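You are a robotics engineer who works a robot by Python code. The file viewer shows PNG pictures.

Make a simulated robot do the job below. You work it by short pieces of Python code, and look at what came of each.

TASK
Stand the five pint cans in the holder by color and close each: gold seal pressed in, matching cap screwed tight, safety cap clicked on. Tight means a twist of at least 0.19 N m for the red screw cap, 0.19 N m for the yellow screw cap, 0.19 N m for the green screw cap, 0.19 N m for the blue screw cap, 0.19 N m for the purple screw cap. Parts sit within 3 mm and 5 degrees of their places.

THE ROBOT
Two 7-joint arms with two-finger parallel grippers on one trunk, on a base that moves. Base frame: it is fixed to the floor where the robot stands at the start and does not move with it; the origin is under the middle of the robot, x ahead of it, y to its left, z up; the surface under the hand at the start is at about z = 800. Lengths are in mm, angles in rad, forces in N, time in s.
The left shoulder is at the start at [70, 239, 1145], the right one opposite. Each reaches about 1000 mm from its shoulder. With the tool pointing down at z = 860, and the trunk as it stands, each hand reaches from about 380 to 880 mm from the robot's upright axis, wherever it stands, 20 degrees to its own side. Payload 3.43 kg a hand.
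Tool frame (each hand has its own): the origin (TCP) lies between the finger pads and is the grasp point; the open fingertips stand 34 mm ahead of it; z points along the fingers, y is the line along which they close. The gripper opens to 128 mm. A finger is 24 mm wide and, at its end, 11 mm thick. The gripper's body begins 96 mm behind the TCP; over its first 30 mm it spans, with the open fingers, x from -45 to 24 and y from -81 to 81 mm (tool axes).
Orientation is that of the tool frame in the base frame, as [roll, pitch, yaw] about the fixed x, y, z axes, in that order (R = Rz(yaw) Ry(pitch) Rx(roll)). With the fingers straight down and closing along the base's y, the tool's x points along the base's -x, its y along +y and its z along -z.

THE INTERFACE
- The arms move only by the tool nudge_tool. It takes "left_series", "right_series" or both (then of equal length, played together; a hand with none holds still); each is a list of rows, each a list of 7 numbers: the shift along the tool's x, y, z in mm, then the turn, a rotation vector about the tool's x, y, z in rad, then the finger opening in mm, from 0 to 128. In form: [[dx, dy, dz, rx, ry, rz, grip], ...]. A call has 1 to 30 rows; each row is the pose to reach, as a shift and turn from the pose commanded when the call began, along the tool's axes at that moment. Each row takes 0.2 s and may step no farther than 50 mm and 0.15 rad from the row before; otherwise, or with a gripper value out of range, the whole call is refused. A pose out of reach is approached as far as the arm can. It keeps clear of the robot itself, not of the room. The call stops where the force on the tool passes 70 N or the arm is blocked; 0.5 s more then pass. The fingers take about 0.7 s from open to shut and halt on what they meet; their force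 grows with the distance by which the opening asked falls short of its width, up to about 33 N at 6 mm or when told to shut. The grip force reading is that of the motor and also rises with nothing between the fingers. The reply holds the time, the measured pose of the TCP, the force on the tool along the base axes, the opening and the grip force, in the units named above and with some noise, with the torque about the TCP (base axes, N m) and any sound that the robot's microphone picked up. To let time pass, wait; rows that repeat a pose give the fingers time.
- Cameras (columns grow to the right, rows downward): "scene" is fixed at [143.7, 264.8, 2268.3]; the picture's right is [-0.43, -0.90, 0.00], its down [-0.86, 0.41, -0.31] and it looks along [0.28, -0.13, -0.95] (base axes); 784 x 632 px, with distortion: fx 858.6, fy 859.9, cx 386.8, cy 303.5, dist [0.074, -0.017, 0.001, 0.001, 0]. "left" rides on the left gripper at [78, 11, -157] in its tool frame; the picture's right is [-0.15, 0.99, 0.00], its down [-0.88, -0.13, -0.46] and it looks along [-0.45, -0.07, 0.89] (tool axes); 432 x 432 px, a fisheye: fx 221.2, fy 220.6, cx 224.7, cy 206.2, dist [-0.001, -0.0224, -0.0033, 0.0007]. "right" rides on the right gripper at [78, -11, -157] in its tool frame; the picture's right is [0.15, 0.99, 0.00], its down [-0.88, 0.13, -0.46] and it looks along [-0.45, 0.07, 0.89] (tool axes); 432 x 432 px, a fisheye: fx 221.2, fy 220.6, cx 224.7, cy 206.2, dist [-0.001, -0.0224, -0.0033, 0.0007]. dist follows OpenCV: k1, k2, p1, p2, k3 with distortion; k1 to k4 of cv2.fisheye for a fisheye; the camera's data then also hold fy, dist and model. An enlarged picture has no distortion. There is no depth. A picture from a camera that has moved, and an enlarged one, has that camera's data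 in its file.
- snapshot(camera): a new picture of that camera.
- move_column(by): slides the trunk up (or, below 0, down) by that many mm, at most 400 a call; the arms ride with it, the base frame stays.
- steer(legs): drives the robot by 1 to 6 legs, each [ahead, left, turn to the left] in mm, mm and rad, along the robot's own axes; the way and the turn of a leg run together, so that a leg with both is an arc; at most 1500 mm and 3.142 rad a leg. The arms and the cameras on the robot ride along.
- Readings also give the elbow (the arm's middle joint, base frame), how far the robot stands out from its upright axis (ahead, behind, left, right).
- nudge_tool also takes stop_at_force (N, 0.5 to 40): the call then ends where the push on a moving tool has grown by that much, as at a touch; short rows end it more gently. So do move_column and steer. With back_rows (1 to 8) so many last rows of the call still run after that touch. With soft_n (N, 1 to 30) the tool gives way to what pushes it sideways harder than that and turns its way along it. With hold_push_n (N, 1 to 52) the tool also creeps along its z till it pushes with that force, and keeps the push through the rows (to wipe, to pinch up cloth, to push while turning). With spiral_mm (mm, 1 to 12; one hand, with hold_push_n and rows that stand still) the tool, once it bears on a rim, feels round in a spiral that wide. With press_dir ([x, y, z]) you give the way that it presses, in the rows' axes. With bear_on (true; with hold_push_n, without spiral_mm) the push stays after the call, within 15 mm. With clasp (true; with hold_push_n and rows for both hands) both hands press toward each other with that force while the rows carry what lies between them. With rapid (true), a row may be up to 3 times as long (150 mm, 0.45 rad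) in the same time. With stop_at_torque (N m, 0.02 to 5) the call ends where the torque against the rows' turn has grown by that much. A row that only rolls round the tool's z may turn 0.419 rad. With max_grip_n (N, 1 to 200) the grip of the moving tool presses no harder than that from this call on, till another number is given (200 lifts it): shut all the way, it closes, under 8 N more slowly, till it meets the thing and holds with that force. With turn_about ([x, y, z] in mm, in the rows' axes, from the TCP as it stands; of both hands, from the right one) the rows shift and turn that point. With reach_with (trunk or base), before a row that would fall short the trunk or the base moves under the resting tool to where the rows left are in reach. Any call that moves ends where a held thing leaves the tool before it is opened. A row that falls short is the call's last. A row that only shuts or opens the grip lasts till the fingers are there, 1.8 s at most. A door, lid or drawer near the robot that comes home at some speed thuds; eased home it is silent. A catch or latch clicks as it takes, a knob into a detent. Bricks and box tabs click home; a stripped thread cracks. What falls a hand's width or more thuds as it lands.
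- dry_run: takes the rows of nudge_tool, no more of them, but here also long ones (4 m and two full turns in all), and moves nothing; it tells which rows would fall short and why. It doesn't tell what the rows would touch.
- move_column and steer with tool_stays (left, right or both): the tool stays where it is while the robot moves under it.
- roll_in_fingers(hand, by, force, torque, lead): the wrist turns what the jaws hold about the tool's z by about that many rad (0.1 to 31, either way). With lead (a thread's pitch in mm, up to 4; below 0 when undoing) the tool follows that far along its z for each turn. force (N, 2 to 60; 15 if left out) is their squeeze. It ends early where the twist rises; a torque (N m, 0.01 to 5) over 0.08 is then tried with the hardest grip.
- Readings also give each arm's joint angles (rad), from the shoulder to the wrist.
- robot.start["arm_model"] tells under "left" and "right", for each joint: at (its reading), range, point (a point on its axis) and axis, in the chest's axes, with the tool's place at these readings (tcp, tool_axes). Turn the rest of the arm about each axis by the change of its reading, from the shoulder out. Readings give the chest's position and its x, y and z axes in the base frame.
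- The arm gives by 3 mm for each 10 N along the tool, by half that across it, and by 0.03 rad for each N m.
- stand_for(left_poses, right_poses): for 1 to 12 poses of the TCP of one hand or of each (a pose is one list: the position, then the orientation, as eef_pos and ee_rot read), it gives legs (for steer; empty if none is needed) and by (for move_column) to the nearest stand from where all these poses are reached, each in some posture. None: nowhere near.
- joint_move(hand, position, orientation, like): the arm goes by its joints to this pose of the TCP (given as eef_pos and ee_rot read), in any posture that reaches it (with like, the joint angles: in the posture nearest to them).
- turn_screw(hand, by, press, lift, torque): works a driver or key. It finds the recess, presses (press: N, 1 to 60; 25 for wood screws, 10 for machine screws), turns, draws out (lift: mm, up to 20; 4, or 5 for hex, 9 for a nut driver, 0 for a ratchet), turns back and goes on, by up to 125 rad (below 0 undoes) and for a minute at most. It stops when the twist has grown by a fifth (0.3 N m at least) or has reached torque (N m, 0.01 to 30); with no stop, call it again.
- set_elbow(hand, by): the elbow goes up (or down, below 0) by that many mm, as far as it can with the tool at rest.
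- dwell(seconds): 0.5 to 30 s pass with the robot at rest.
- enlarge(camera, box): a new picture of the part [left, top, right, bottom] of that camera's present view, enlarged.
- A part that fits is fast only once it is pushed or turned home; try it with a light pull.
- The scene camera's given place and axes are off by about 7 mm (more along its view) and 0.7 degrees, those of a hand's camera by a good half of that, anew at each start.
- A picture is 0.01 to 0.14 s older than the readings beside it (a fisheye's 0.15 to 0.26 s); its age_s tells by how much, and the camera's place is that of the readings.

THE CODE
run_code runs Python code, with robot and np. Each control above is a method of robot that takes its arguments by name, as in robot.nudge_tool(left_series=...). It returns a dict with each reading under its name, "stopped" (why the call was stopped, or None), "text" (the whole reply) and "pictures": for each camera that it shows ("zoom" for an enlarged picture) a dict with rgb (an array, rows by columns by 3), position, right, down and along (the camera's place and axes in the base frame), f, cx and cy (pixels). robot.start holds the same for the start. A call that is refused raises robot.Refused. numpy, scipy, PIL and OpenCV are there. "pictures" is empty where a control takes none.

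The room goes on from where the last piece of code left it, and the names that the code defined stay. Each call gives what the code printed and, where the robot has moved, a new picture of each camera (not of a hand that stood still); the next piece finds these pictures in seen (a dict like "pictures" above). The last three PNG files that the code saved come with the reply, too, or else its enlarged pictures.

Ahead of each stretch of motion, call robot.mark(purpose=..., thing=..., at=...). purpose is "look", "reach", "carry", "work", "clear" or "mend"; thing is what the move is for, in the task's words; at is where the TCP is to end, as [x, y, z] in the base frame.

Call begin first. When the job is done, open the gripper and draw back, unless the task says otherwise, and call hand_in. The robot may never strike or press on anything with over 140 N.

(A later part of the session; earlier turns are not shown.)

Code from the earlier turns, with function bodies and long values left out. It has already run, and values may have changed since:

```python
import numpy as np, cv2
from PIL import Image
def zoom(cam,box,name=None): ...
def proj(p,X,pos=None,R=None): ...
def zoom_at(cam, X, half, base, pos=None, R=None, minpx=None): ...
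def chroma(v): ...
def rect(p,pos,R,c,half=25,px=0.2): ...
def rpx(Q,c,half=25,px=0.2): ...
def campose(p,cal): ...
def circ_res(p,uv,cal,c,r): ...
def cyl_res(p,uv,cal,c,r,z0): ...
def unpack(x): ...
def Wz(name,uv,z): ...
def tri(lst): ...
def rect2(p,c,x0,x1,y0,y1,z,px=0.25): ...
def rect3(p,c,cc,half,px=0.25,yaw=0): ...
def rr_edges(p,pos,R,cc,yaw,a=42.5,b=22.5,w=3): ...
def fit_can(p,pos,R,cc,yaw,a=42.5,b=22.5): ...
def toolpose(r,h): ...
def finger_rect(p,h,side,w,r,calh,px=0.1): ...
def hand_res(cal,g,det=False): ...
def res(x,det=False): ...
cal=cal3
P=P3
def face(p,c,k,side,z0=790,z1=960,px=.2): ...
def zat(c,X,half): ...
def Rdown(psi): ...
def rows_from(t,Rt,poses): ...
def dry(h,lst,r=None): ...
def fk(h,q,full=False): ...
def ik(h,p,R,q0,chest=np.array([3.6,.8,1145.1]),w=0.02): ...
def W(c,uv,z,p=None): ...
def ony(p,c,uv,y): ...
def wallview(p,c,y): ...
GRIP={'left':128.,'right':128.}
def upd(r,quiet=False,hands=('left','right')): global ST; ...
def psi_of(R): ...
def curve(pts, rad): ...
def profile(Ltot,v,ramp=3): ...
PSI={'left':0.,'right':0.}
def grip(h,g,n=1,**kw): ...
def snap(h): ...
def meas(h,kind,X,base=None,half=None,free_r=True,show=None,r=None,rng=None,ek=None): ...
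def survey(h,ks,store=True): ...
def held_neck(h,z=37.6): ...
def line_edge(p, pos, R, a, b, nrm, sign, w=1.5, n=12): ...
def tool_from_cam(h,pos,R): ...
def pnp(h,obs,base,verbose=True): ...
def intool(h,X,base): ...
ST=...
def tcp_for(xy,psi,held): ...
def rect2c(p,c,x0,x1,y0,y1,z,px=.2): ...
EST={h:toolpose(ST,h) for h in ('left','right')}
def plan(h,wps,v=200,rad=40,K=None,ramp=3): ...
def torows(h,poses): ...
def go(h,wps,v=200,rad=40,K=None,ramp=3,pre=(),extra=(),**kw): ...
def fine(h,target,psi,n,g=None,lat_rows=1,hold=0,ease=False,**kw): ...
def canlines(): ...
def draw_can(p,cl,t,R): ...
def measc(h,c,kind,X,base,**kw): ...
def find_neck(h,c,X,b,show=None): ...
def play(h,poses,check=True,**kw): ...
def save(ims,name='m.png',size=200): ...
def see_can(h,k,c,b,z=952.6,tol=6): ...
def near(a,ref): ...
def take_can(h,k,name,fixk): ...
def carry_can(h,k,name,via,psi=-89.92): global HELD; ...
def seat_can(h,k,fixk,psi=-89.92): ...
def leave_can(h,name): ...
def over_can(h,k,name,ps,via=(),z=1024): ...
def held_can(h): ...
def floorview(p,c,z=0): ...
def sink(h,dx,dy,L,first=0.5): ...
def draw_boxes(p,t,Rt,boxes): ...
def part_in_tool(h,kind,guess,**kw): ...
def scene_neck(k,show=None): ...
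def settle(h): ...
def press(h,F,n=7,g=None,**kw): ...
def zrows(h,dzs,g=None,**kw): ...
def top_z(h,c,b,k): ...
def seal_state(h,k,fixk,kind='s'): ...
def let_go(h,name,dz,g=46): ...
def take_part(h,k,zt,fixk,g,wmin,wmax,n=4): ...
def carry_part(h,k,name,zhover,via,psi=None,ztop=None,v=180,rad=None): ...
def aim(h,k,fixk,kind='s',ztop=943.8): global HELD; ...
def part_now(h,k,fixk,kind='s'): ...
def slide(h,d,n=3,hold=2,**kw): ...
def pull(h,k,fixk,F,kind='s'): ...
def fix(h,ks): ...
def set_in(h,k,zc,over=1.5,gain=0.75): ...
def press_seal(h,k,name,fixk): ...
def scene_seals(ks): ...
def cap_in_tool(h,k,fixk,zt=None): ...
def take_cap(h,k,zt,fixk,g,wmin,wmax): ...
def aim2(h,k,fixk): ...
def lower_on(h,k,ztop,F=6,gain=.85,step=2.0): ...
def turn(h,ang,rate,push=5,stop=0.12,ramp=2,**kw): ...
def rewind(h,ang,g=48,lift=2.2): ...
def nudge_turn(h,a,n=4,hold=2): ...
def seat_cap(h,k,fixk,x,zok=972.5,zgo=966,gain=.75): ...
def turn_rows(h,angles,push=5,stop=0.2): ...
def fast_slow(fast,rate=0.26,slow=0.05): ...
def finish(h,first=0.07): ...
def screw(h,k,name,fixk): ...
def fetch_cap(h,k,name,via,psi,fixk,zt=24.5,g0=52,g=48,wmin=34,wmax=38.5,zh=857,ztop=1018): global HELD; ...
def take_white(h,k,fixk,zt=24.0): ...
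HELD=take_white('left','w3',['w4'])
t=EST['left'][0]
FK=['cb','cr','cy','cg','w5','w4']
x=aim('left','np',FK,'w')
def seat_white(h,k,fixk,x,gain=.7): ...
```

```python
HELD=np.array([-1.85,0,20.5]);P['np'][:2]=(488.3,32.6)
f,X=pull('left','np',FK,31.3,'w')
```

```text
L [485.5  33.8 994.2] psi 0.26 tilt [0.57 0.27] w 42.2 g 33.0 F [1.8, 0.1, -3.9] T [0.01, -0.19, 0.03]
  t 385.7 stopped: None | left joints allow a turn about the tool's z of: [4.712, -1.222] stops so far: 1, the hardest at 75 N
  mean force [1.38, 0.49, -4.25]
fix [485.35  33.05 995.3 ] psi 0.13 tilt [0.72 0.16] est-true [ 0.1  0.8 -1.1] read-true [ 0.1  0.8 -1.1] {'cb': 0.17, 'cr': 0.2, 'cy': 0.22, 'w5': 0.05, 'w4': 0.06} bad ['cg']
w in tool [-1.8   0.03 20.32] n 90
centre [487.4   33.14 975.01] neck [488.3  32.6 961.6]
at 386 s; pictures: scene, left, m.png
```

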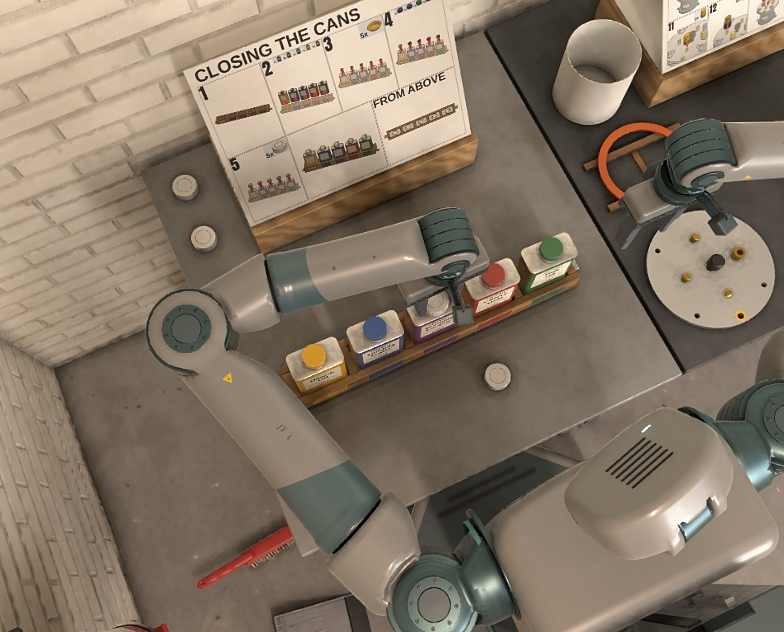

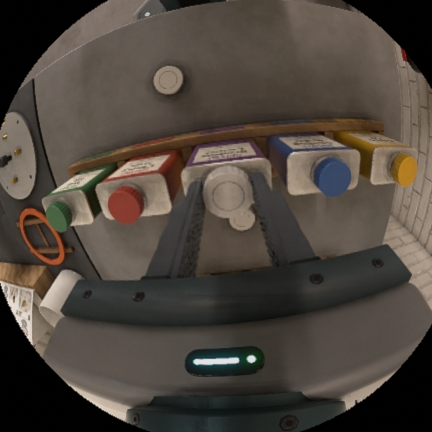

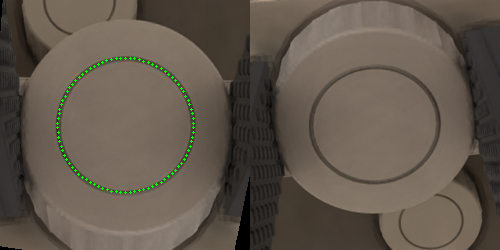

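```python
r=let_go('left','safety cap on the purple can',7.2,60)
print(r['text'][:600])
zoom('scene',[150,0,470,260],'z1.png')
```

```text
L [485.8  32.8 988. ] psi 0.32 tilt [0.4  0.38] w 60.2 g 0.1 F [-0.4, -0.7, -0.7] T [0.01, 0.01, 0.0]
  t 386.8 stopped: None | left joints allow a turn about the tool's z of: [4.712, -1.222] stops so far: 1, the hardest at 75 N
time_s: 386.8
left_eef_pos: [485.8, 32.8, 988.0]
left_ee_rot: [3.135, 0.007, -3.136]
left_contact_force: [-0.4, -0.7, -0.7]
left_mean force: [0.37, -0.1, 0.83]
left_ft_torque: [0.01, 0.01, 0.0]
left_width: 60.2
left_grip_force: 0.1
left_joint angles: [1.721, 0.384, -1.534, 2.126, 1.728, -1.583, 1.751]
left_elbow: [505.3, 370.2, 1219.0]
right_eef_pos: [445.0, -303.8, 1019.0]
right_ee_rot: [3.138, 0.0, 3.128]
right_contact_force: [0.5, 0.4, -0.4]
right_mean force: [0.32, 0.08, 0.2]
right_ft_torque: [0.0, -0.05, 0.01]
right_width: 58.0
right_grip_force: 0.0
right_joint angles: [1.55, 1.098, -1.19
at 387 s; pictures: scene, left, z1.png
```

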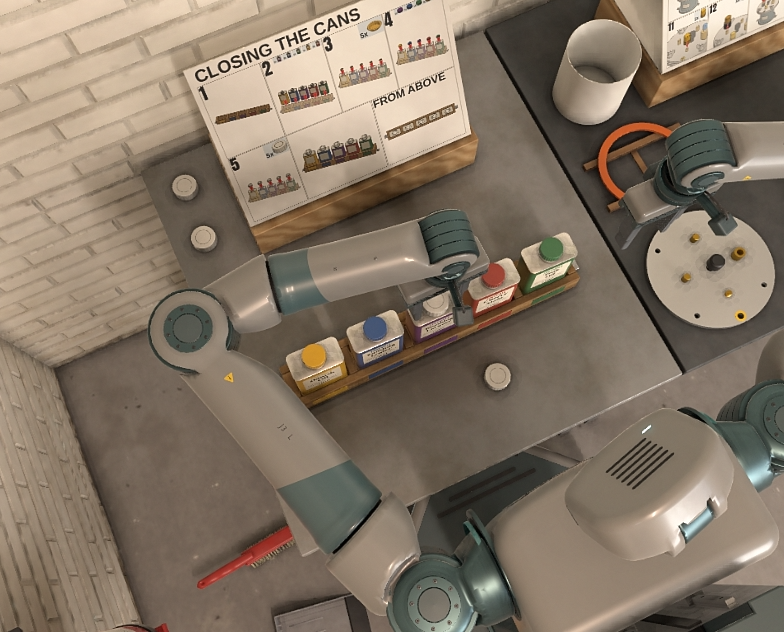

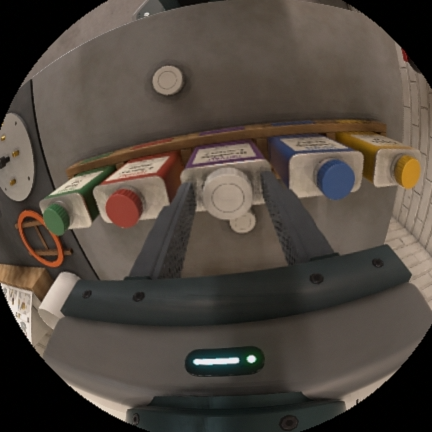

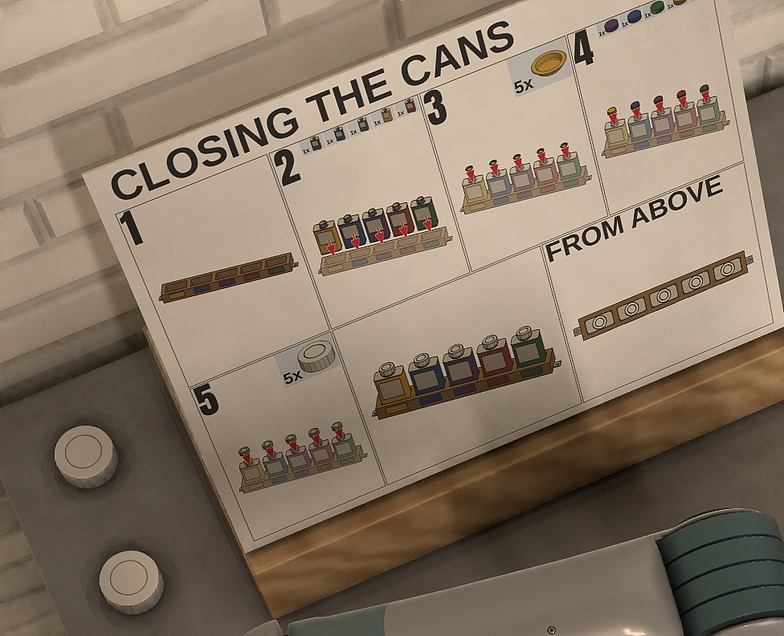

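```python
b=snap('scene');pos,R=campose(b,cal['scene'])
from scipy.optimize import least_squares
def on_plane(uv,ax,val,x0):
    idx=[i for i in range(3) if i!=ax]
    def f(x):
        X=np.zeros(3);X[ax]=val;X[idx]=x;return proj(b,X,pos,R)[0]-np.array(uv)
    s=least_squares(f,np.array(x0)[idx]).x;X=np.zeros(3);X[ax]=val;X[idx]=s;return X.round(0)
k=320/784
for nm,(u,v) in dict(topleft=(82,172),botleft=(243,552)).items():
    print(nm,on_plane([150+u*k,v*k],1,246,[800,246,950]))
print('base corner',on_plane([150+272*k,618*k],2,801,[742,246,801]))
for w in ['w1','w2','w4','w5']:
    try:
        m=meas('scene','w',P[w],b);print(w,m['c'].round(2),m['n'])
    except Exception as e: print(w,e)
m=meas('scene','w',np.r_[P['np'][:2],969.6],b);print('wp',m['c'].round(2),m['n'],m['r'])
c,bb=fix('left',['cy','cb','cr','cg','w5'])
m=measc('left',c,'w',np.r_[P['np'][:2],969.6],bb);print(m['c'],m['c3'],m['n'])
poses,pe=plan('left',[(488,33,1022,0,60),(600,235,1012,0,60),(715,338,915,0,60),(811.3,331,890,0,60),(811.3,329.7,862,0,60)],180,[18,60,50,18],None,4)
print(len(poses),robot.dry_run(left_series=torows('left',poses))['text'])
```

```text
topleft [ 875.  246. 1206.]
botleft [805. 246. 802.]
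base corner [748. 247. 801.]
w1 [920.43 323.54 819.97] 90
w2 [811.53 329.7  819.97] 90
w4 [604.19  43.11 819.97] 42
w5 [362.06 -32.79 819.97] 90
wp [488.43  31.93 969.6 ] 61 13.492162466473312
fix [485.38  32.16 988.45] psi 0.18 tilt [0.36 0.4 ] est-true [-0.   0.9 -0.4] read-true [ 0.4  0.6 -0.5] {'cy': 0.08, 'cb': 0.12, 'cr': 0.08, 'cg': 0.09, 'w5': 0.03} bad []
[488.18504973  31.85621983 969.6       ] [488.33220431  31.84411276 969.28599017] 90
19 every row is in reach
at 387 s; pictures: scene, 1405_zoom.png, 1406_zoom.png, 1407_zoom.png
```

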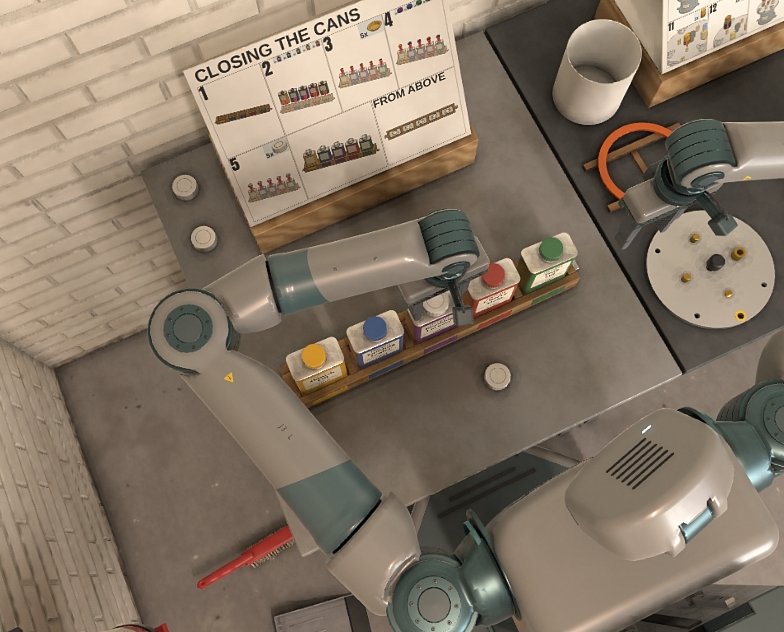

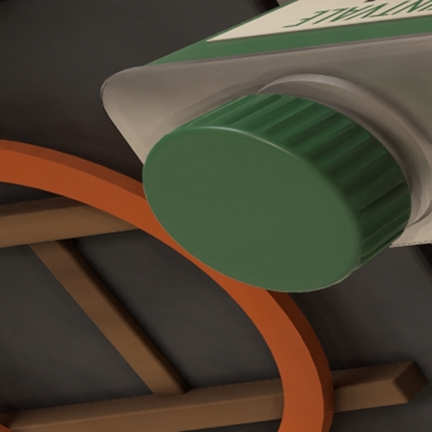

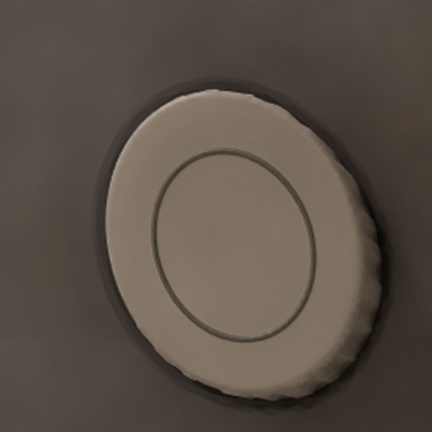

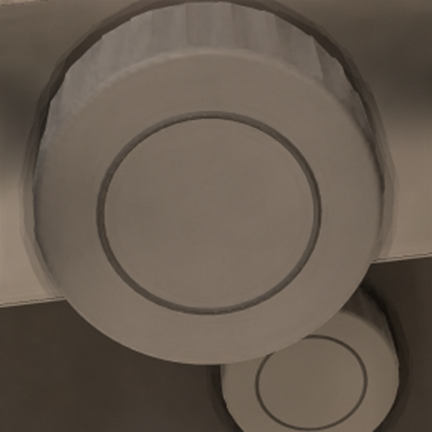

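```python
P['wp']=np.array([488.3,31.9,969.5]);P['w2']=np.array([811.5,329.7,820.])
robot.mark(purpose='reach',thing='safety cap for the yellow can',at=[811.5,329.7,844])
go('left',[(486,33,1022,0,60),(600,235,1012,0,60),(715,338,915,0,60),(811.5,331.5,890,0,60),(811.5,330,862,0,60)],v=180,rad=[18,60,50,18],ramp=4);settle('left')
c,bb=fix('left',['w2','w1','cy','cb'])
m=measc('left',c,'w',P['w2'],bb);print(m['c'],m['c3'],m['n'])
Image.fromarray(bb['rgb']).save('l.png')
```

```text
L [811.2 329.1 859.3] psi -0.21 tilt [ 0.11 -0.09] w 60.2 g 0.1 F [0.8, 0.4, 0.0] T [-0.02, -0.01, 0.02]
  t 391.1 stopped: None | left joints allow a turn about the tool's z of: [3.316, -2.618] stops so far: 1, the hardest at 75 N
L [811.2 328.9 859. ] psi -0.21 tilt [ 0.11 -0.09] w 60.2 g 0.0 F [0.0, -0.5, 0.3] T [0.02, 0.0, -0.02]
  t 391.6 stopped: None | stops so far: 1, the hardest at 75 N
fix [811.66 327.69 859.6 ] psi -0.34 tilt [ 0.14 -0.17] est-true [-0.2  2.3  2.4] read-true [-0.5  1.2 -0.6] {'w2': 0.06} bad ['w1']
[811.52549047 329.71419175 820.        ] [811.78724147 329.69203977 819.34277011] 90
at 392 s; pictures: scene, left, l.png
```

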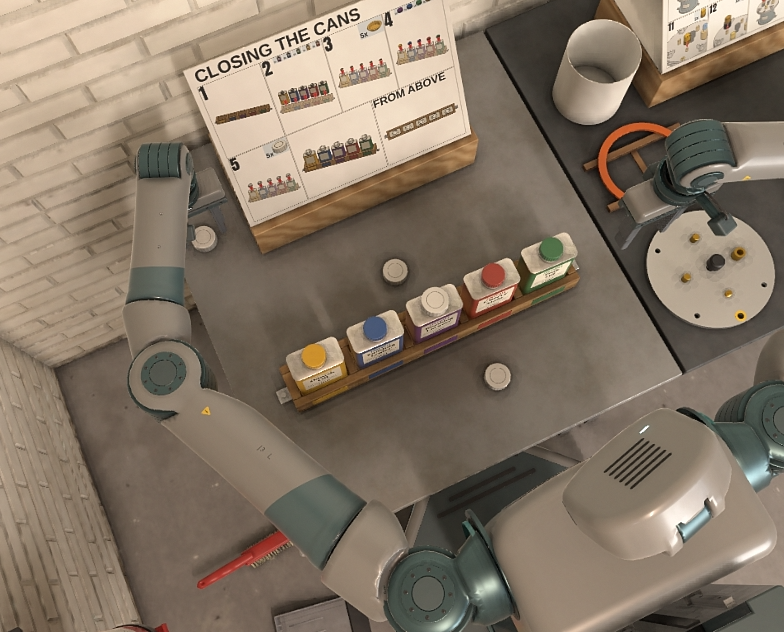

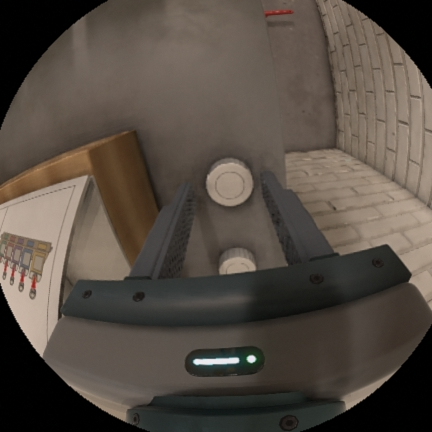

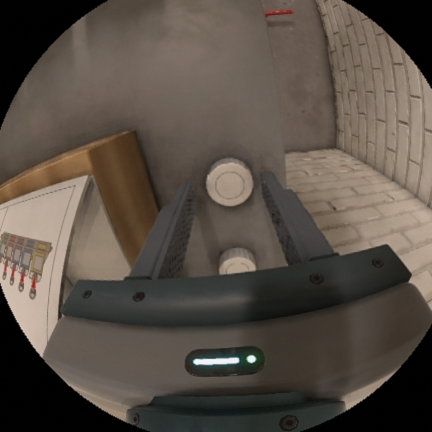

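```python
b=snap('scene')
for k in ['cy','cb','cr','cg','wp','w4','w5']:
    m=meas('scene',k[0],P[k],b);print(k,m['c'].round(2),P[k].round(2),m['n'])
HELD=take_white('left','w2',[])
print(HELD)
```

```text
cy [488.23 240.4  965.3 ] [488.23 240.39 965.3 ] 72
cb [488.3  136.15 965.3 ] [488.29 136.16 965.3 ] 78
cr [488.54 -71.46 965.3 ] [488.54 -71.47 965.3 ] 75
cg [ 488.63 -175.96  965.3 ] [ 488.63 -175.96  965.3 ] 76
wp [488.37  31.93 969.5 ] [488.3  31.9 969.5] 90
w4 [607.84  44.6  819.97] [607.93  44.65 819.97] 90
w5 [362.06 -32.79 819.97] [361.82 -32.73 819.97] 90
fix [811.67 327.69 859.57] psi -0.34 tilt [ 0.14 -0.17] est-true [-0.  0.  0.] read-true [-0.5  1.2 -0.6] {'w2': 0.06} bad []
[0.02 0.01 0.  ] 90
L [811.7 332.7 843.9] psi 0.32 tilt [ 0.   -0.26] w 55.4 g 0.1 F [0.1, 0.0, -0.4] T [0.0, 0.0, -0.01]
  t 393.2 stopped: None | left joints allow a turn about the tool's z of: [3.316, -2.618] stops so far: 1, the hardest at 75 N
L [812.  332.7 843.8] psi 0.38 tilt [-0.17 -0.04] w 42.1 g 33.0 F [-1.1, 0.4, -0.2] T [-0.01, -0.04, 0.01]
  t 394.2 stopped: None | left joints allow a turn about the tool's z of: [3.316, -2.618] stops so far: 1, the hardest at 75 N
w in tool [-1.7  -0.03 24.73] n 90
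[-1.702365   -0.03315013 24.73309618]
at 394 s; pictures: scene, left, m.png
```

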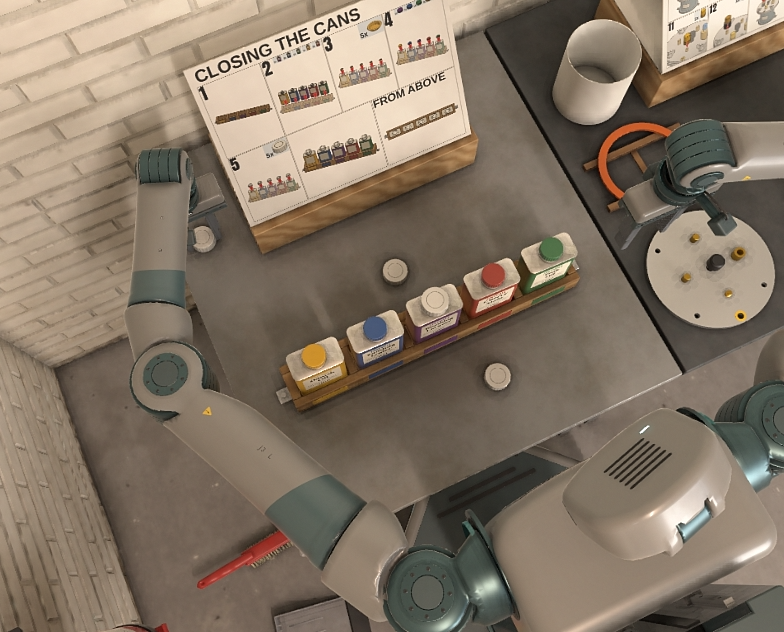

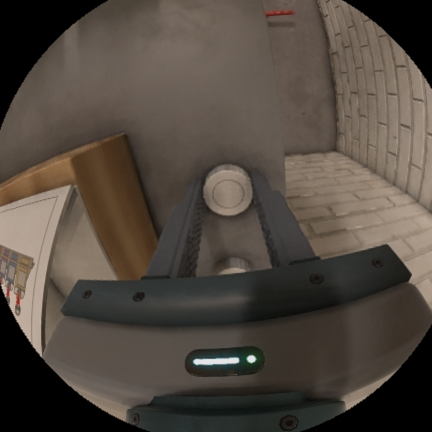

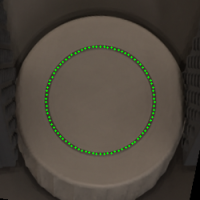

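```python
t,Rt=toolpose(ST,'left');EST['left']=(t-[0,0.7,0],Rt)
carry_part('left','ny','safety cap for the yellow can',989+HELD[2],[(808,333,900),(700,333,1000),(600,290,1028)],psi=0,rad=[30,60,50],ztop=1028)
FK=['cb','wp','w4','w5','cr']
x=aim('left','ny',FK,'w')
c,bb=fix('left',FK)
pz=zoom_at('left',np.r_[P['ny'][:2],965],34,bb,*campose(bb,c));Image.fromarray(pz['rgb']).resize((800,800),Image.BICUBIC).save('z.png')
```

```text
L [ 486.9  242.2 1011.9] psi -0.09 tilt [ 0.17 -0.15] w 42.1 g 32.7 F [0.0, -0.1, 0.4] T [-0.04, -0.01, 0.0]
  t 397.9 stopped: None | left joints allow a turn about the tool's z of: [4.363, -1.571] stops so far: 1, the hardest at 75 N
L [ 486.8  242.  1011.7] psi -0.21 tilt [ 0.17 -0.15] w 42.1 g 33.0 F [0.4, -0.2, -0.2] T [0.0, -0.01, 0.0]
  t 398.4 stopped: None | stops so far: 1, the hardest at 75 N
fix [ 485.49  241.5  1011.81] psi -0.30 tilt [ 0.1  -0.42] est-true [ 1.  -1.1  1.9] read-true [ 1.3  0.5 -0.1] {'cb': 0.1, 'wp': 0.06, 'w4': 0.06, 'w5': 0.06} bad ['cr']
w in tool [-1.630e+00  1.000e-02  2.453e+01] n 90
part [487.16 241.32 987.27] neck [488.23 240.39 961.6 ] can top [488.01 240.66   1.54  42.83  22.96]
fix [ 485.49  241.5  1011.8 ] psi -0.30 tilt [ 0.1  -0.42] est-true [-0. -0.  0.] read-true [ 1.3  0.5 -0.1] {'cb': 0.11, 'wp': 0.06, 'w4': 0.05, 'w5': 0.06} bad ['cr']
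at 398 s; pictures: scene, left, m.png, z.png
```

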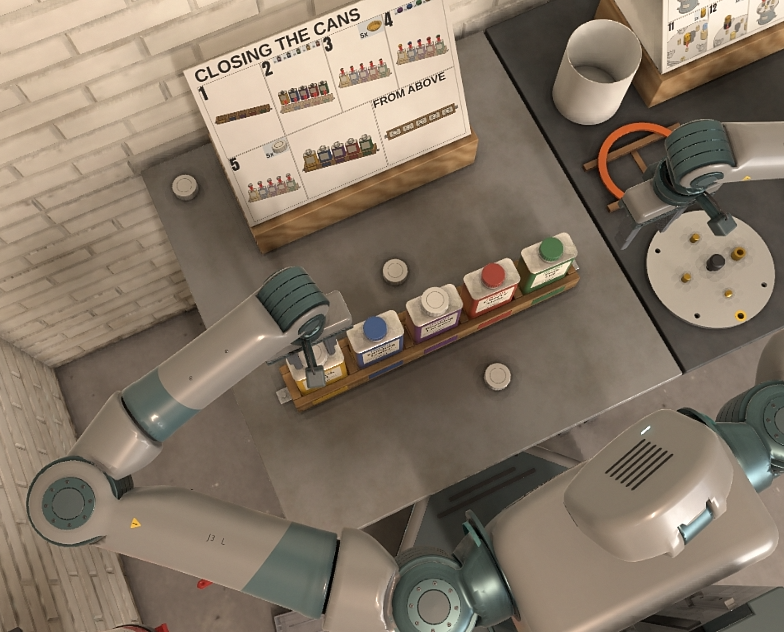

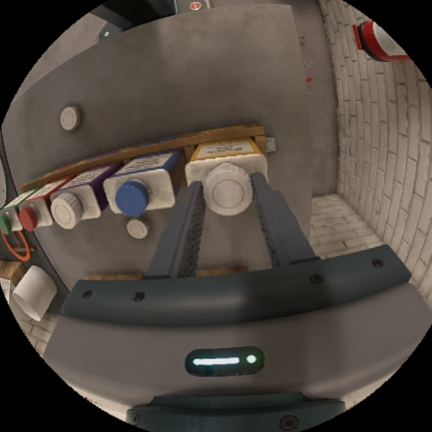

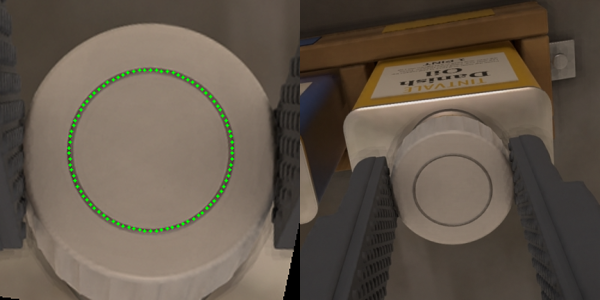

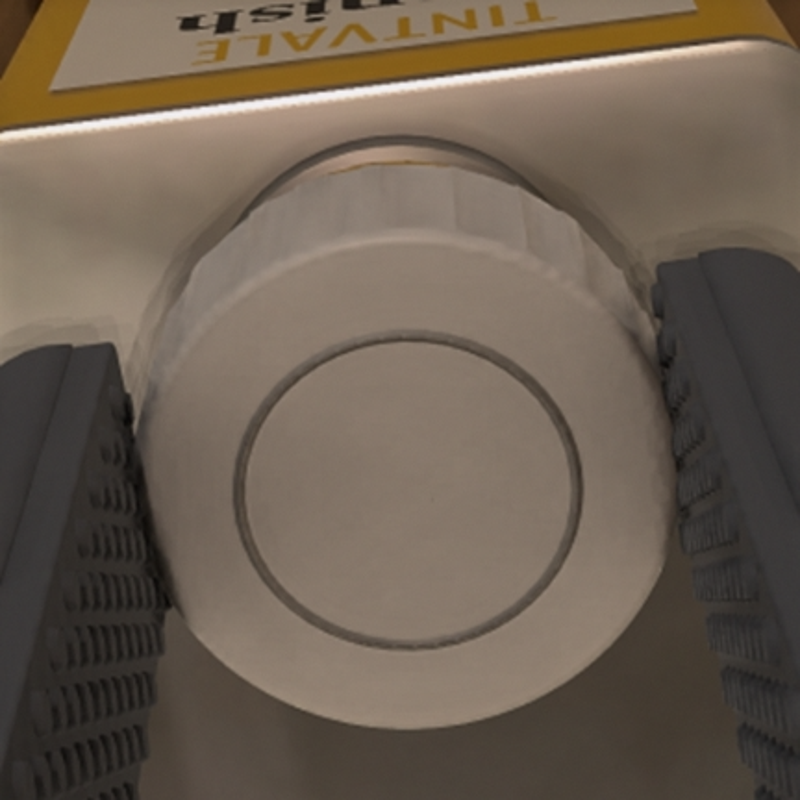

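```python
FK=['cb','wp','w4','w5']
P['ny'][:2]=[488.15,240.5]
t,Rt=EST['left'];tx=tcp_for(P['ny'][:2],0,HELD);tx=t[:2]+.75*(tx-t[:2])
zs=[t[2]-.7,t[2]-1.6]+list(np.linspace(t[2]-3.4,965+HELD[2],9))
r=play('left',[(np.r_[tx,z],Rdown(0.),0.) for z in zs+[zs[-1]]],check=False,stop_at_force=6)
if not r['stopped']: settle('left')
x=aim('left','ny',FK,'w')
```

```text
L [488.2 241.9 996.3] psi 0.38 tilt [-0.29  0.43] w 42.1 g 32.9 F [0.3, 0.4, 0.7] T [-0.03, 0.02, 0.01]
  t 401.3 stopped: stopped in row 12 (left hand): the force on the tool changed by as much as was asked; the commanded pose now lies on the row's line, as far along as the tool got | left joints allow a turn about the tool's z of: [4.363, -1.571] stops so far: 1, the hardest at 75 N stopped in row 12 (left hand): the force on the tool changed by as much as was asked; the commanded pose now lies on the row's line, as far along as the tool got
fix [486.83 241.03 995.42] psi 0.20 tilt [-0.2   0.16] est-true [1.4 0.9 0.9] read-true [1.4 0.9 0.9] {'cb': 0.12, 'wp': 0.05, 'w4': 0.06, 'w5': 0.06} bad []
w in tool [-1.76  0.   24.82] n 90
part [488.5  241.11 970.6 ] neck [488.15 240.5  961.6 ] can top [488.05 240.76   1.55  42.77  23.02]
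at 401 s; pictures: scene, left, m.png
```

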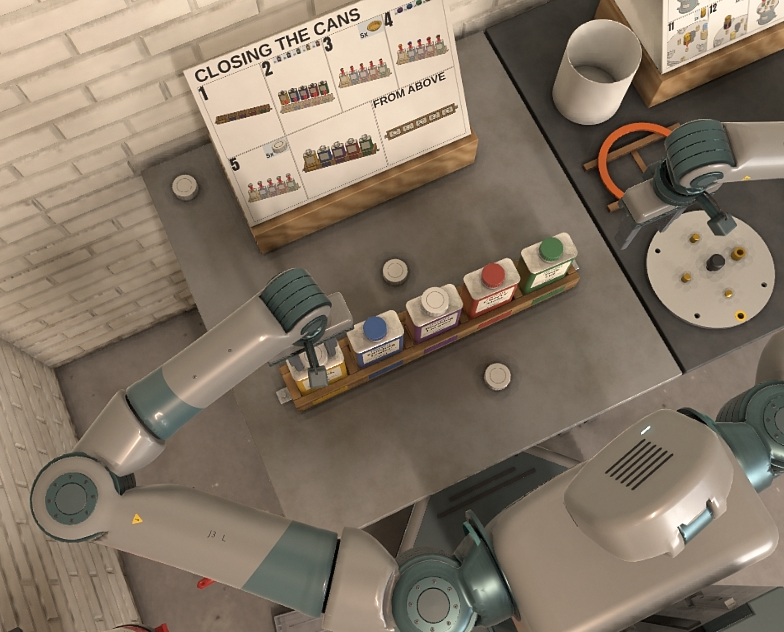

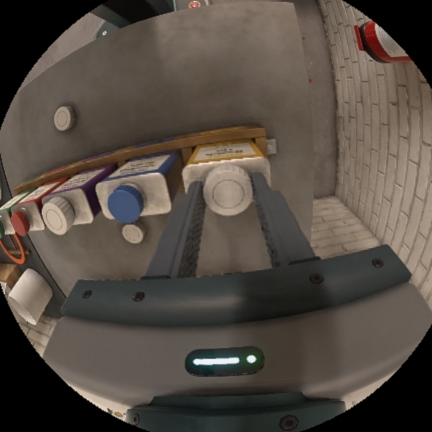

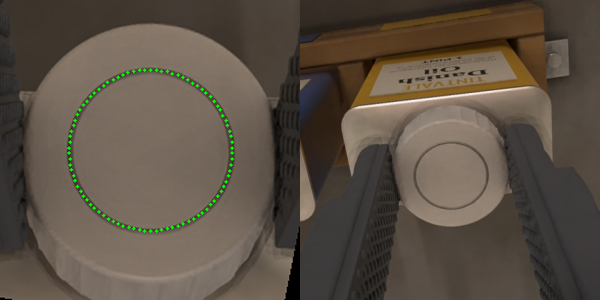

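```python
t=EST['left'][0]
robot.mark(purpose='work',thing='safety cap on the yellow can',at=[t[0],t[1],t[2]-3])
r=press('left',36,n=8)
X=part_now('left','ny',FK,'w')
```

```text
L [486.9 241.1 990.4] psi 0.61 tilt [0.4 0.5] w 42.7 g 33.3 F [-1.4, 2.9, 32.4] T [0.1, -0.01, 0.09]
  t 403.1 stopped: None | left joints allow a turn about the tool's z of: [4.363, -1.571] heard: snap stops so far: 1, the hardest at 75 N
fix [486.94 240.75 990.8 ] psi 0.45 tilt [0.35 0.32] est-true [-0.   0.3 -0.4] read-true [-0.   0.3 -0.4] {'wp': 0.05, 'w4': 0.05, 'w5': 0.06, 'cb': 0.19} bad []
w in tool [-1.42  0.07 21.45] n 90
centre [488.49 240.95 969.36] neck [488.15 240.5  961.6 ]
at 403 s; pictures: scene, left, m.png
```

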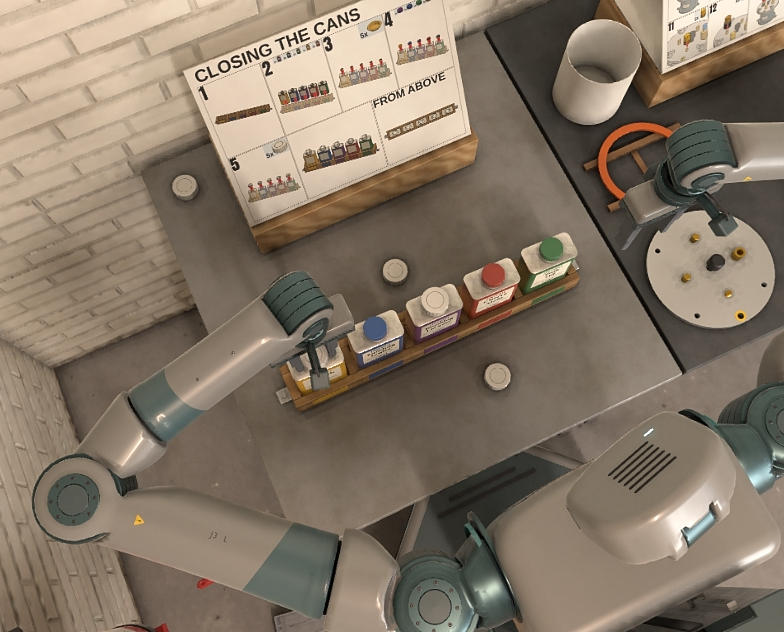

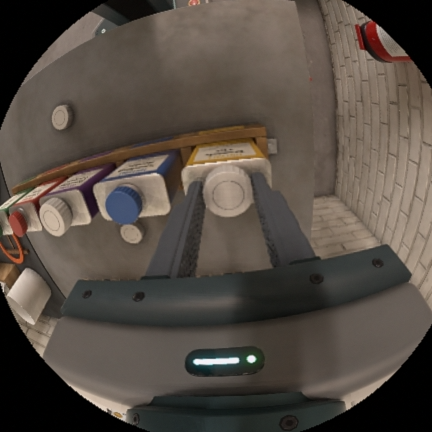

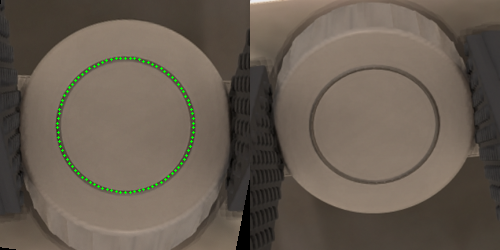

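```python
HELD=np.array([-1.42,0.07,21.45])
f,X=pull('left','ny',FK,27.5,'w');print(f,X)
```

```text
L [488.1 242.8 991.6] psi 0.66 tilt [0.17 0.32] w 42.4 g 32.5 F [2.0, -0.9, -5.9] T [-0.06, -0.24, 0.15]
  t 404.8 stopped: None | left joints allow a turn about the tool's z of: [4.363, -1.571] stops so far: 1, the hardest at 75 N
  mean force [1.65, -0.72, -5.2]
fix [486.96 241.79 990.42] psi 0.52 tilt [0.11 0.13] est-true [1.1 1.  1.2] read-true [1.1 1.  1.2] {'cb': 0.12, 'wp': 0.06, 'w4': 0.05, 'w5': 0.06} bad []
w in tool [-1.4  0.1 20.6] n 90
centre [488.41 241.95 969.83] neck [488.15 240.5  961.6 ]
-5.2 [488.40656699 241.94734754 969.82555636]
at 405 s; pictures: scene, m.png
```

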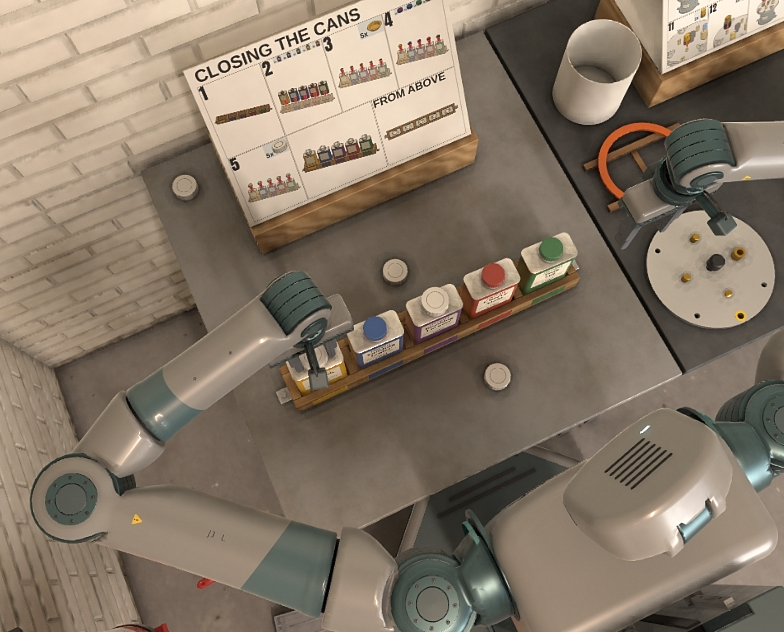

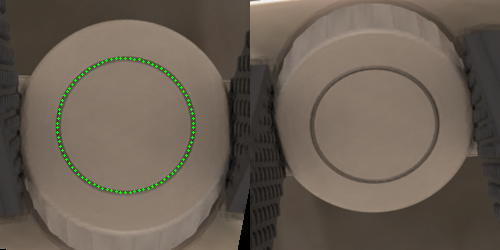

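```python
r=let_go('left','safety cap on the yellow can',2.8,60)
def go2(L,R,v=180,**kw):
    pl,el=plan('left',L[0],L[2] if len(L)>2 else v,L[1],None,4);pr,er=plan('right',R[0],R[2] if len(R)>2 else v,R[1],None,4)
    n=max(len(pl),len(pr));pl=pl+[pl[-1]]*(n-len(pl));pr=pr+[pr[-1]]*(n-len(pr));assert n<=30
    a=dict(left_series=torows('left',pl),right_series=torows('right',pr))
    d=robot.dry_run(**a)['text'];print(n,d)
    if d.count('every row is in reach')<1 or 'short' in d: raise RuntimeError('not in reach')
    if kw.pop('dry',False): return
    r=robot.nudge_tool(**a,**kw);upd(r)
    if r['stopped']: raise RuntimeError('unexpected stop: '+r['stopped'])
    for h,p,e in (('left',pl,el),('right',pr,er)): EST[h]=(p[-1][0],p[-1][1]);GRIP[h]=p[-1][2];PSI[h]=e
    return r
P['w5']=np.array([362.0,-32.8,820.]);P['w4']=np.array([607.85,44.6,820.])
LL=([(487,242,1022,0,60),(540,265,1030,0,60)],[18],120);RR=([(378,-150,1008,0,60),(362,-32.8,915,0,60),(362,-32.8,863,0,60)],[70,30])
go2(LL,RR,dry=True)
```

```text
L [488.3 242.5 991.1] psi 0.26 tilt [0.17 0.55] w 60.3 g 0.1 F [-0.2, 0.0, 0.1] T [-0.02, 0.0, 0.0]
  t 405.9 stopped: None | left joints allow a turn about the tool's z of: [4.363, -1.571] stops so far: 1, the hardest at 75 N
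13 right hand would fall short: row 6, 7, 8 (row 6: joint 4 at its end (1 is at the shoulder); short by 36.0 mm and 0.0 rad; another posture of the arm reaches the last pose; with reach_with the robot looks for a place from which the rows are in reach)
Traceback (most recent call last):
  File "code131", line 15, in <module>
    go2(LL,RR,dry=True)
    ~~~^^^^^^^^^^^^^^^^
  File "code131", line 7, in go2
    if d.count('every row is in reach')<1 or 'short' in d: raise RuntimeError('not in reach')
                                                           ^^^^^^^^^^^^^^^^^^^^^^^^^^^^^^^^^^
RuntimeError: not in reach
at 406 s; pictures: scene, left
```

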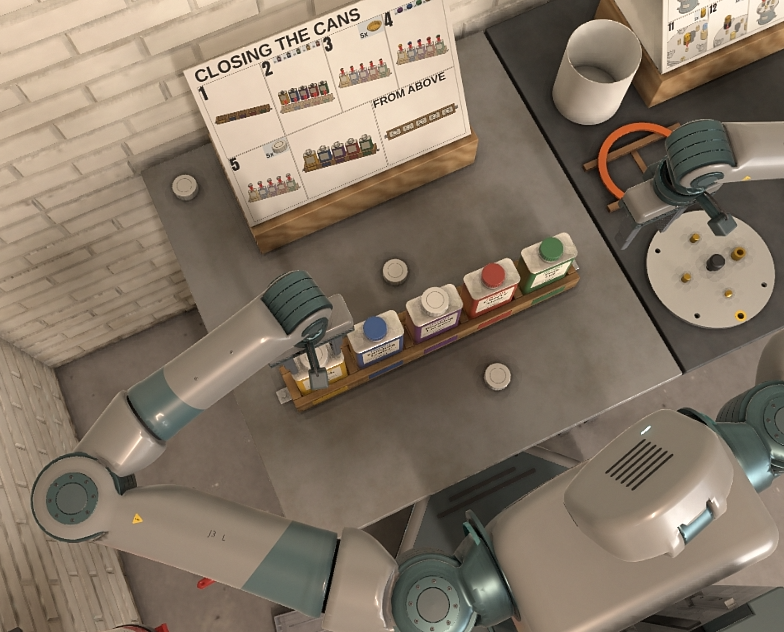

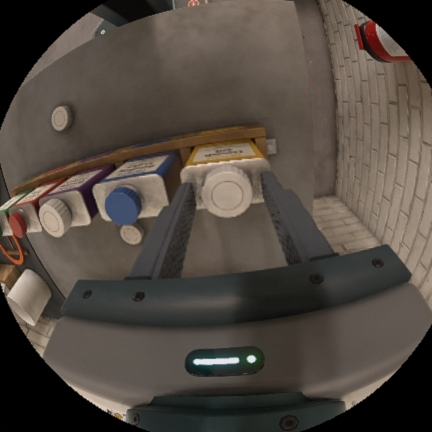

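```python
for RR in [([(432,-130,1018,0,60),(362,-32.8,960,0,60),(362,-32.8,863,0,60)],[70,45]),
           ([(428,-130,1012,0,60),(362,-32.8,915,0,60),(362,-32.8,863,0,60)],[70,30])]:
    try: go2(LL,RR,dry=True)
    except Exception as e: print(e)
pr,er=plan('right',RR[0]+[(362,-32.8,844,0,60)],180,RR[1]+[5],None,4)
print(robot.dry_run(right_series=torows('right',pr))['text'])
print(np.round([p[0] for p in pr]))
```

```text
14 every row is in reach
14 every row is in reach
every row is in reach
[[ 445. -298. 1020.]
 [ 443. -279. 1019.]
 [ 440. -250. 1018.]
 [ 437. -216. 1016.]
 [ 433. -181. 1014.]
 [ 426. -148. 1006.]
 [ 415. -118.  992.]
 [ 402.  -92.  973.]
 [ 387.  -69.  951.]
 [ 372.  -47.  929.]
 [ 363.  -34.  899.]
 [ 362.  -33.  870.]
 [ 362.  -33.  851.]
 [ 362.  -33.  844.]]
at 406 s; pictures: scene
```

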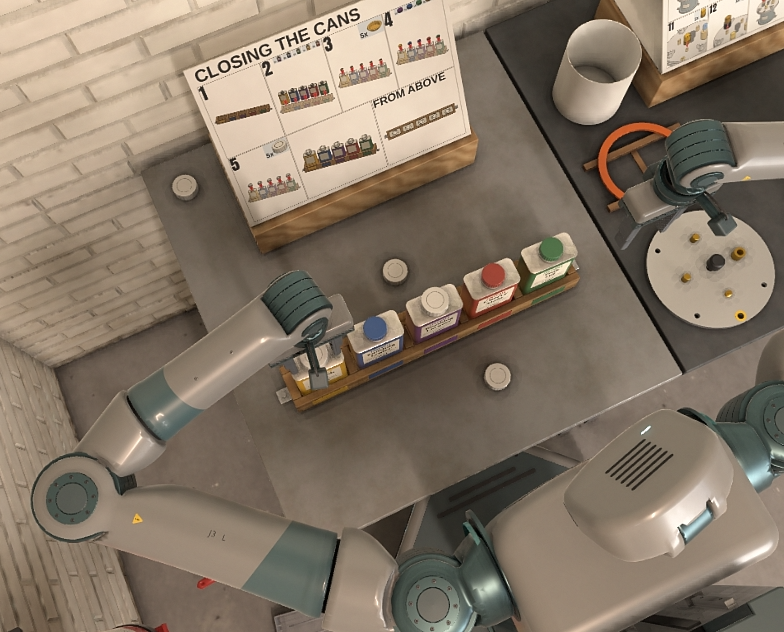

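```python
robot.mark(purpose='reach',thing='safety cap for the green can',at=[362,-32.8,844])
r=go2(LL,RR,max_grip_n=200);settle('right')
c,bb=fix('right',['w5'])
m=measc('right',c,'w',P['w5'],bb);print(m['c'],m['c3'],m['n'])
b=snap('scene')
for k in ['cb','cr','cg','wp']:
    m=meas('scene',k[0],P[k],b);print(k,m['c'].round(2),P[k].round(2),m['n'])
m=meas('scene','w',np.r_[P['ny'][:2],969.5],b);print('wy',m['c'].round(2),m['n'])
```

```text
14 every row is in reach
L [ 540.8  265.1 1030.9] psi -0.26 tilt [-0.34  0.04] w 60.3 g 0.0 F [0.1, -0.1, -0.2] T [-0.02, 0.02, 0.0]
R [363.1 -32.9 860.9] psi -0.21 tilt [ 0.06 -0.09] w 59.8 g 0.1 F [0.3, 0.9, 0.3] T [-0.01, 0.03, 0.03]
  t 410.0 stopped: None | left joints allow a turn about the tool's z of: [4.189, -1.745] right joints allow a turn about the tool's z of: [4.014, -1.92] stops so far: 1, the hardest at 75 N
R [363.2 -32.8 861. ] psi -0.21 tilt [ 0.06 -0.21] w 59.8 g 0.0 F [-0.1, -1.1, -0.1] T [-0.02, 0.05, 0.0]
  t 410.5 stopped: None | stops so far: 1, the hardest at 75 N
fix [362.71 -33.54 861.63] psi -0.26 tilt [ 0.01 -0.14] est-true [-0.7  0.7  1.4] read-true [ 0.5  0.7 -0.6] {'w5': 0.03} bad []
[362.01541347 -32.80231334 820.        ] [361.95505773 -32.81712878 820.15362859] 90
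cb [488.3  136.16 965.3 ] [488.29 136.16 965.3 ] 78
cr [488.54 -71.45 965.3 ] [488.54 -71.47 965.3 ] 76
cg [ 491.34 -186.18  965.3 ] [ 488.63 -175.96  965.3 ] 8
wp [488.3   31.89 969.5 ] [488.3  31.9 969.5] 90
wy [488.49 240.42 969.5 ] 90
at 410 s; pictures: scene, right, left, 1507_zoom.png, 1508_zoom.png, 1509_zoom.png
```

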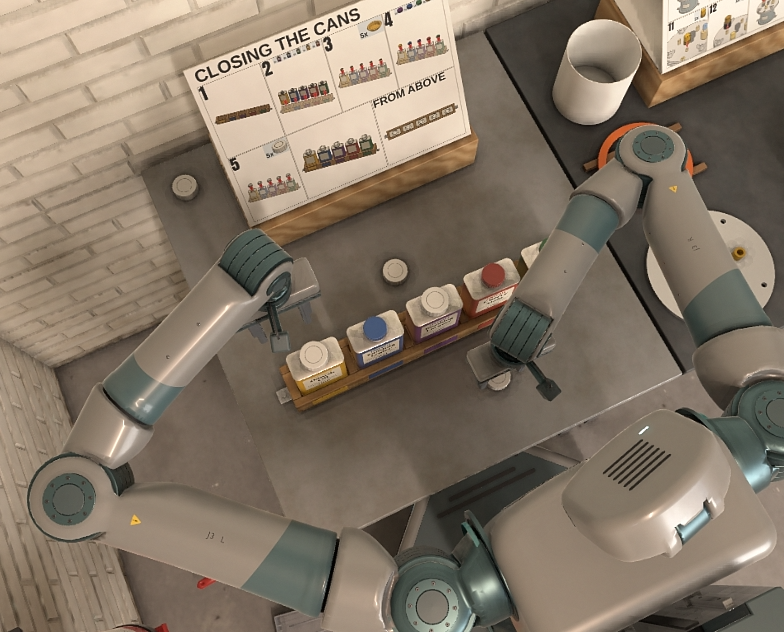

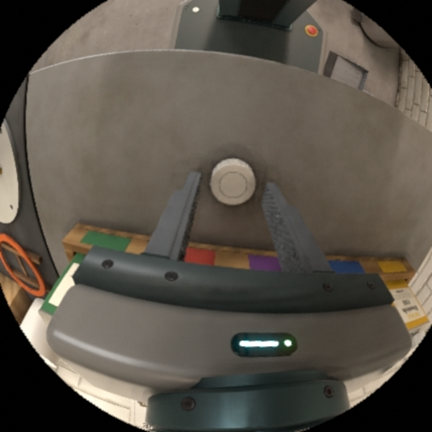

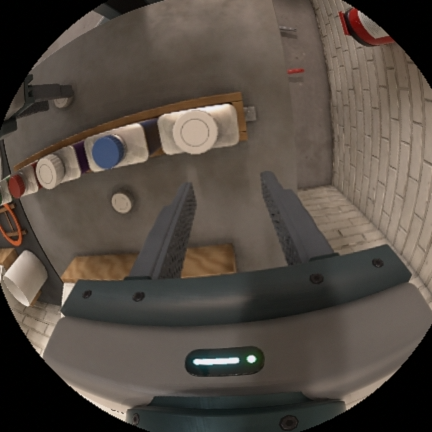

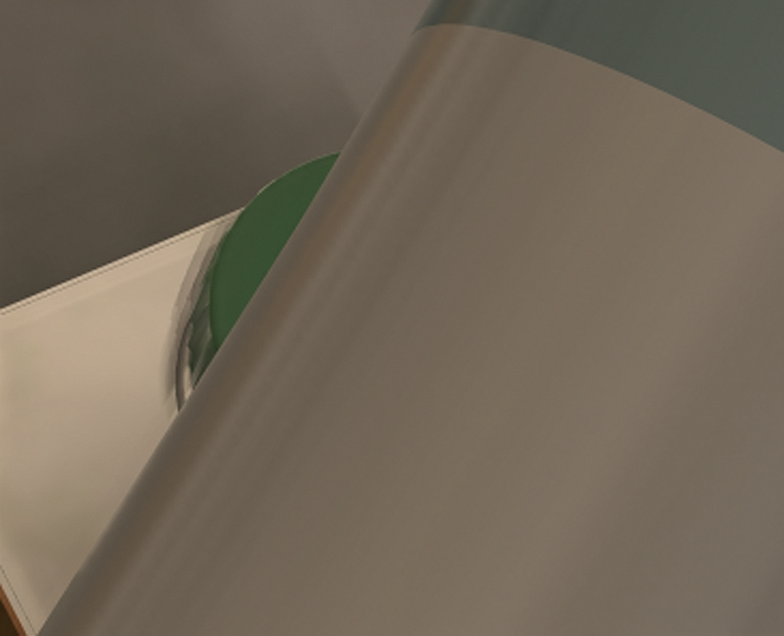

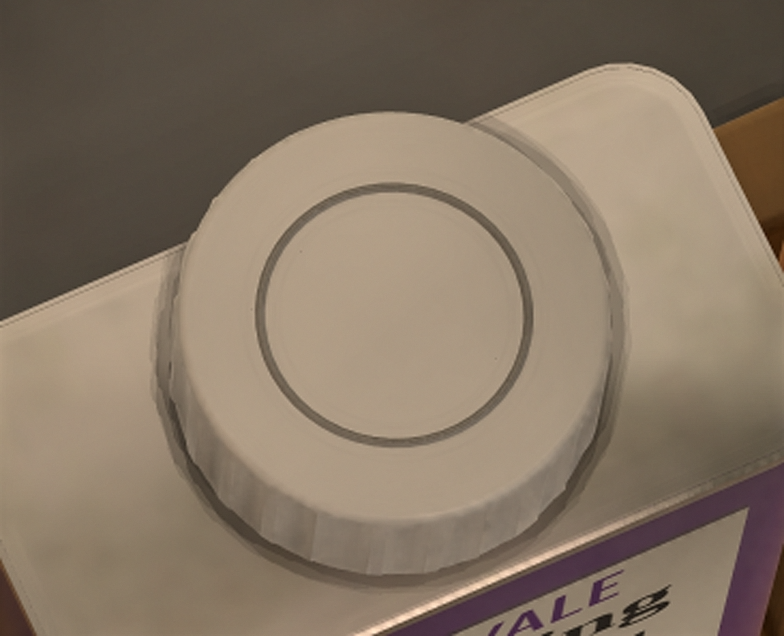

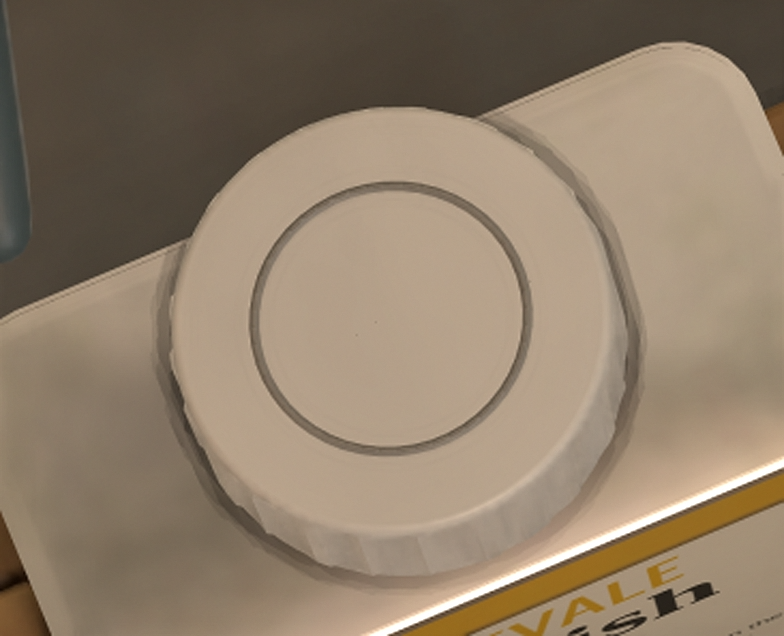

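```python
P['wy']=np.array([488.49,240.42,969.5])
print(ST['right_elbow'])
HELD=take_white('right','w5',[])
print(HELD)
x,y=tcp_for(P['ng'][:2],0,HELD)
via=[(363,-35,915),(415,-105,1012),(455,-150,1030)]
pr,er=plan('right',[v+(0,) for v in via]+[(x,y,1028,0),(x,y,989+HELD[2],0)],180,[35,45,25,13],None,4)
print(robot.dry_run(right_series=torows('right',pr))['text'])
print(np.round([p[0] for p in pr]))
```

```text
[510.3, -333.0, 1071.1]
fix [362.71 -33.54 861.63] psi -0.26 tilt [ 0.01 -0.14] est-true [ 0. -0.  0.] read-true [ 0.5  0.7 -0.6] {'w5': 0.03} bad []
[0.01 0.   0.  ] 90
R [360.7 -31.  843.4] psi 0.21 tilt [-0.06 -0.09] w 54.5 g 0.1 F [0.3, 0.0, -0.3] T [0.02, 0.02, 0.0]
  t 412.0 stopped: None | right joints allow a turn about the tool's z of: [4.014, -2.094] stops so far: 1, the hardest at 75 N
R [360.9 -30.8 843.5] psi 0.21 tilt [-0.11 -0.15] w 42.5 g 32.9 F [0.9, 0.5, -0.2] T [0.0, 0.0, -0.01]
  t 412.9 stopped: None | right joints allow a turn about the tool's z of: [4.014, -2.094] stops so far: 1, the hardest at 75 N
w in tool [-0.41  0.08 23.71] n 90
[-0.40775051  0.07805445 23.71202384]
every row is in reach
[[ 362.  -33.  851.]
 [ 362.  -34.  870.]
 [ 364.  -36.  898.]
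 [ 371.  -46.  929.]
 [ 384.  -64.  955.]
 [ 398.  -82.  980.]
 [ 413. -102. 1003.]
 [ 433. -125. 1020.]
 [ 455. -148. 1028.]
 [ 476. -167. 1029.]
 [ 488. -176. 1019.]
 [ 488. -176. 1013.]]
at 413 s; pictures: scene, right, m.png
```

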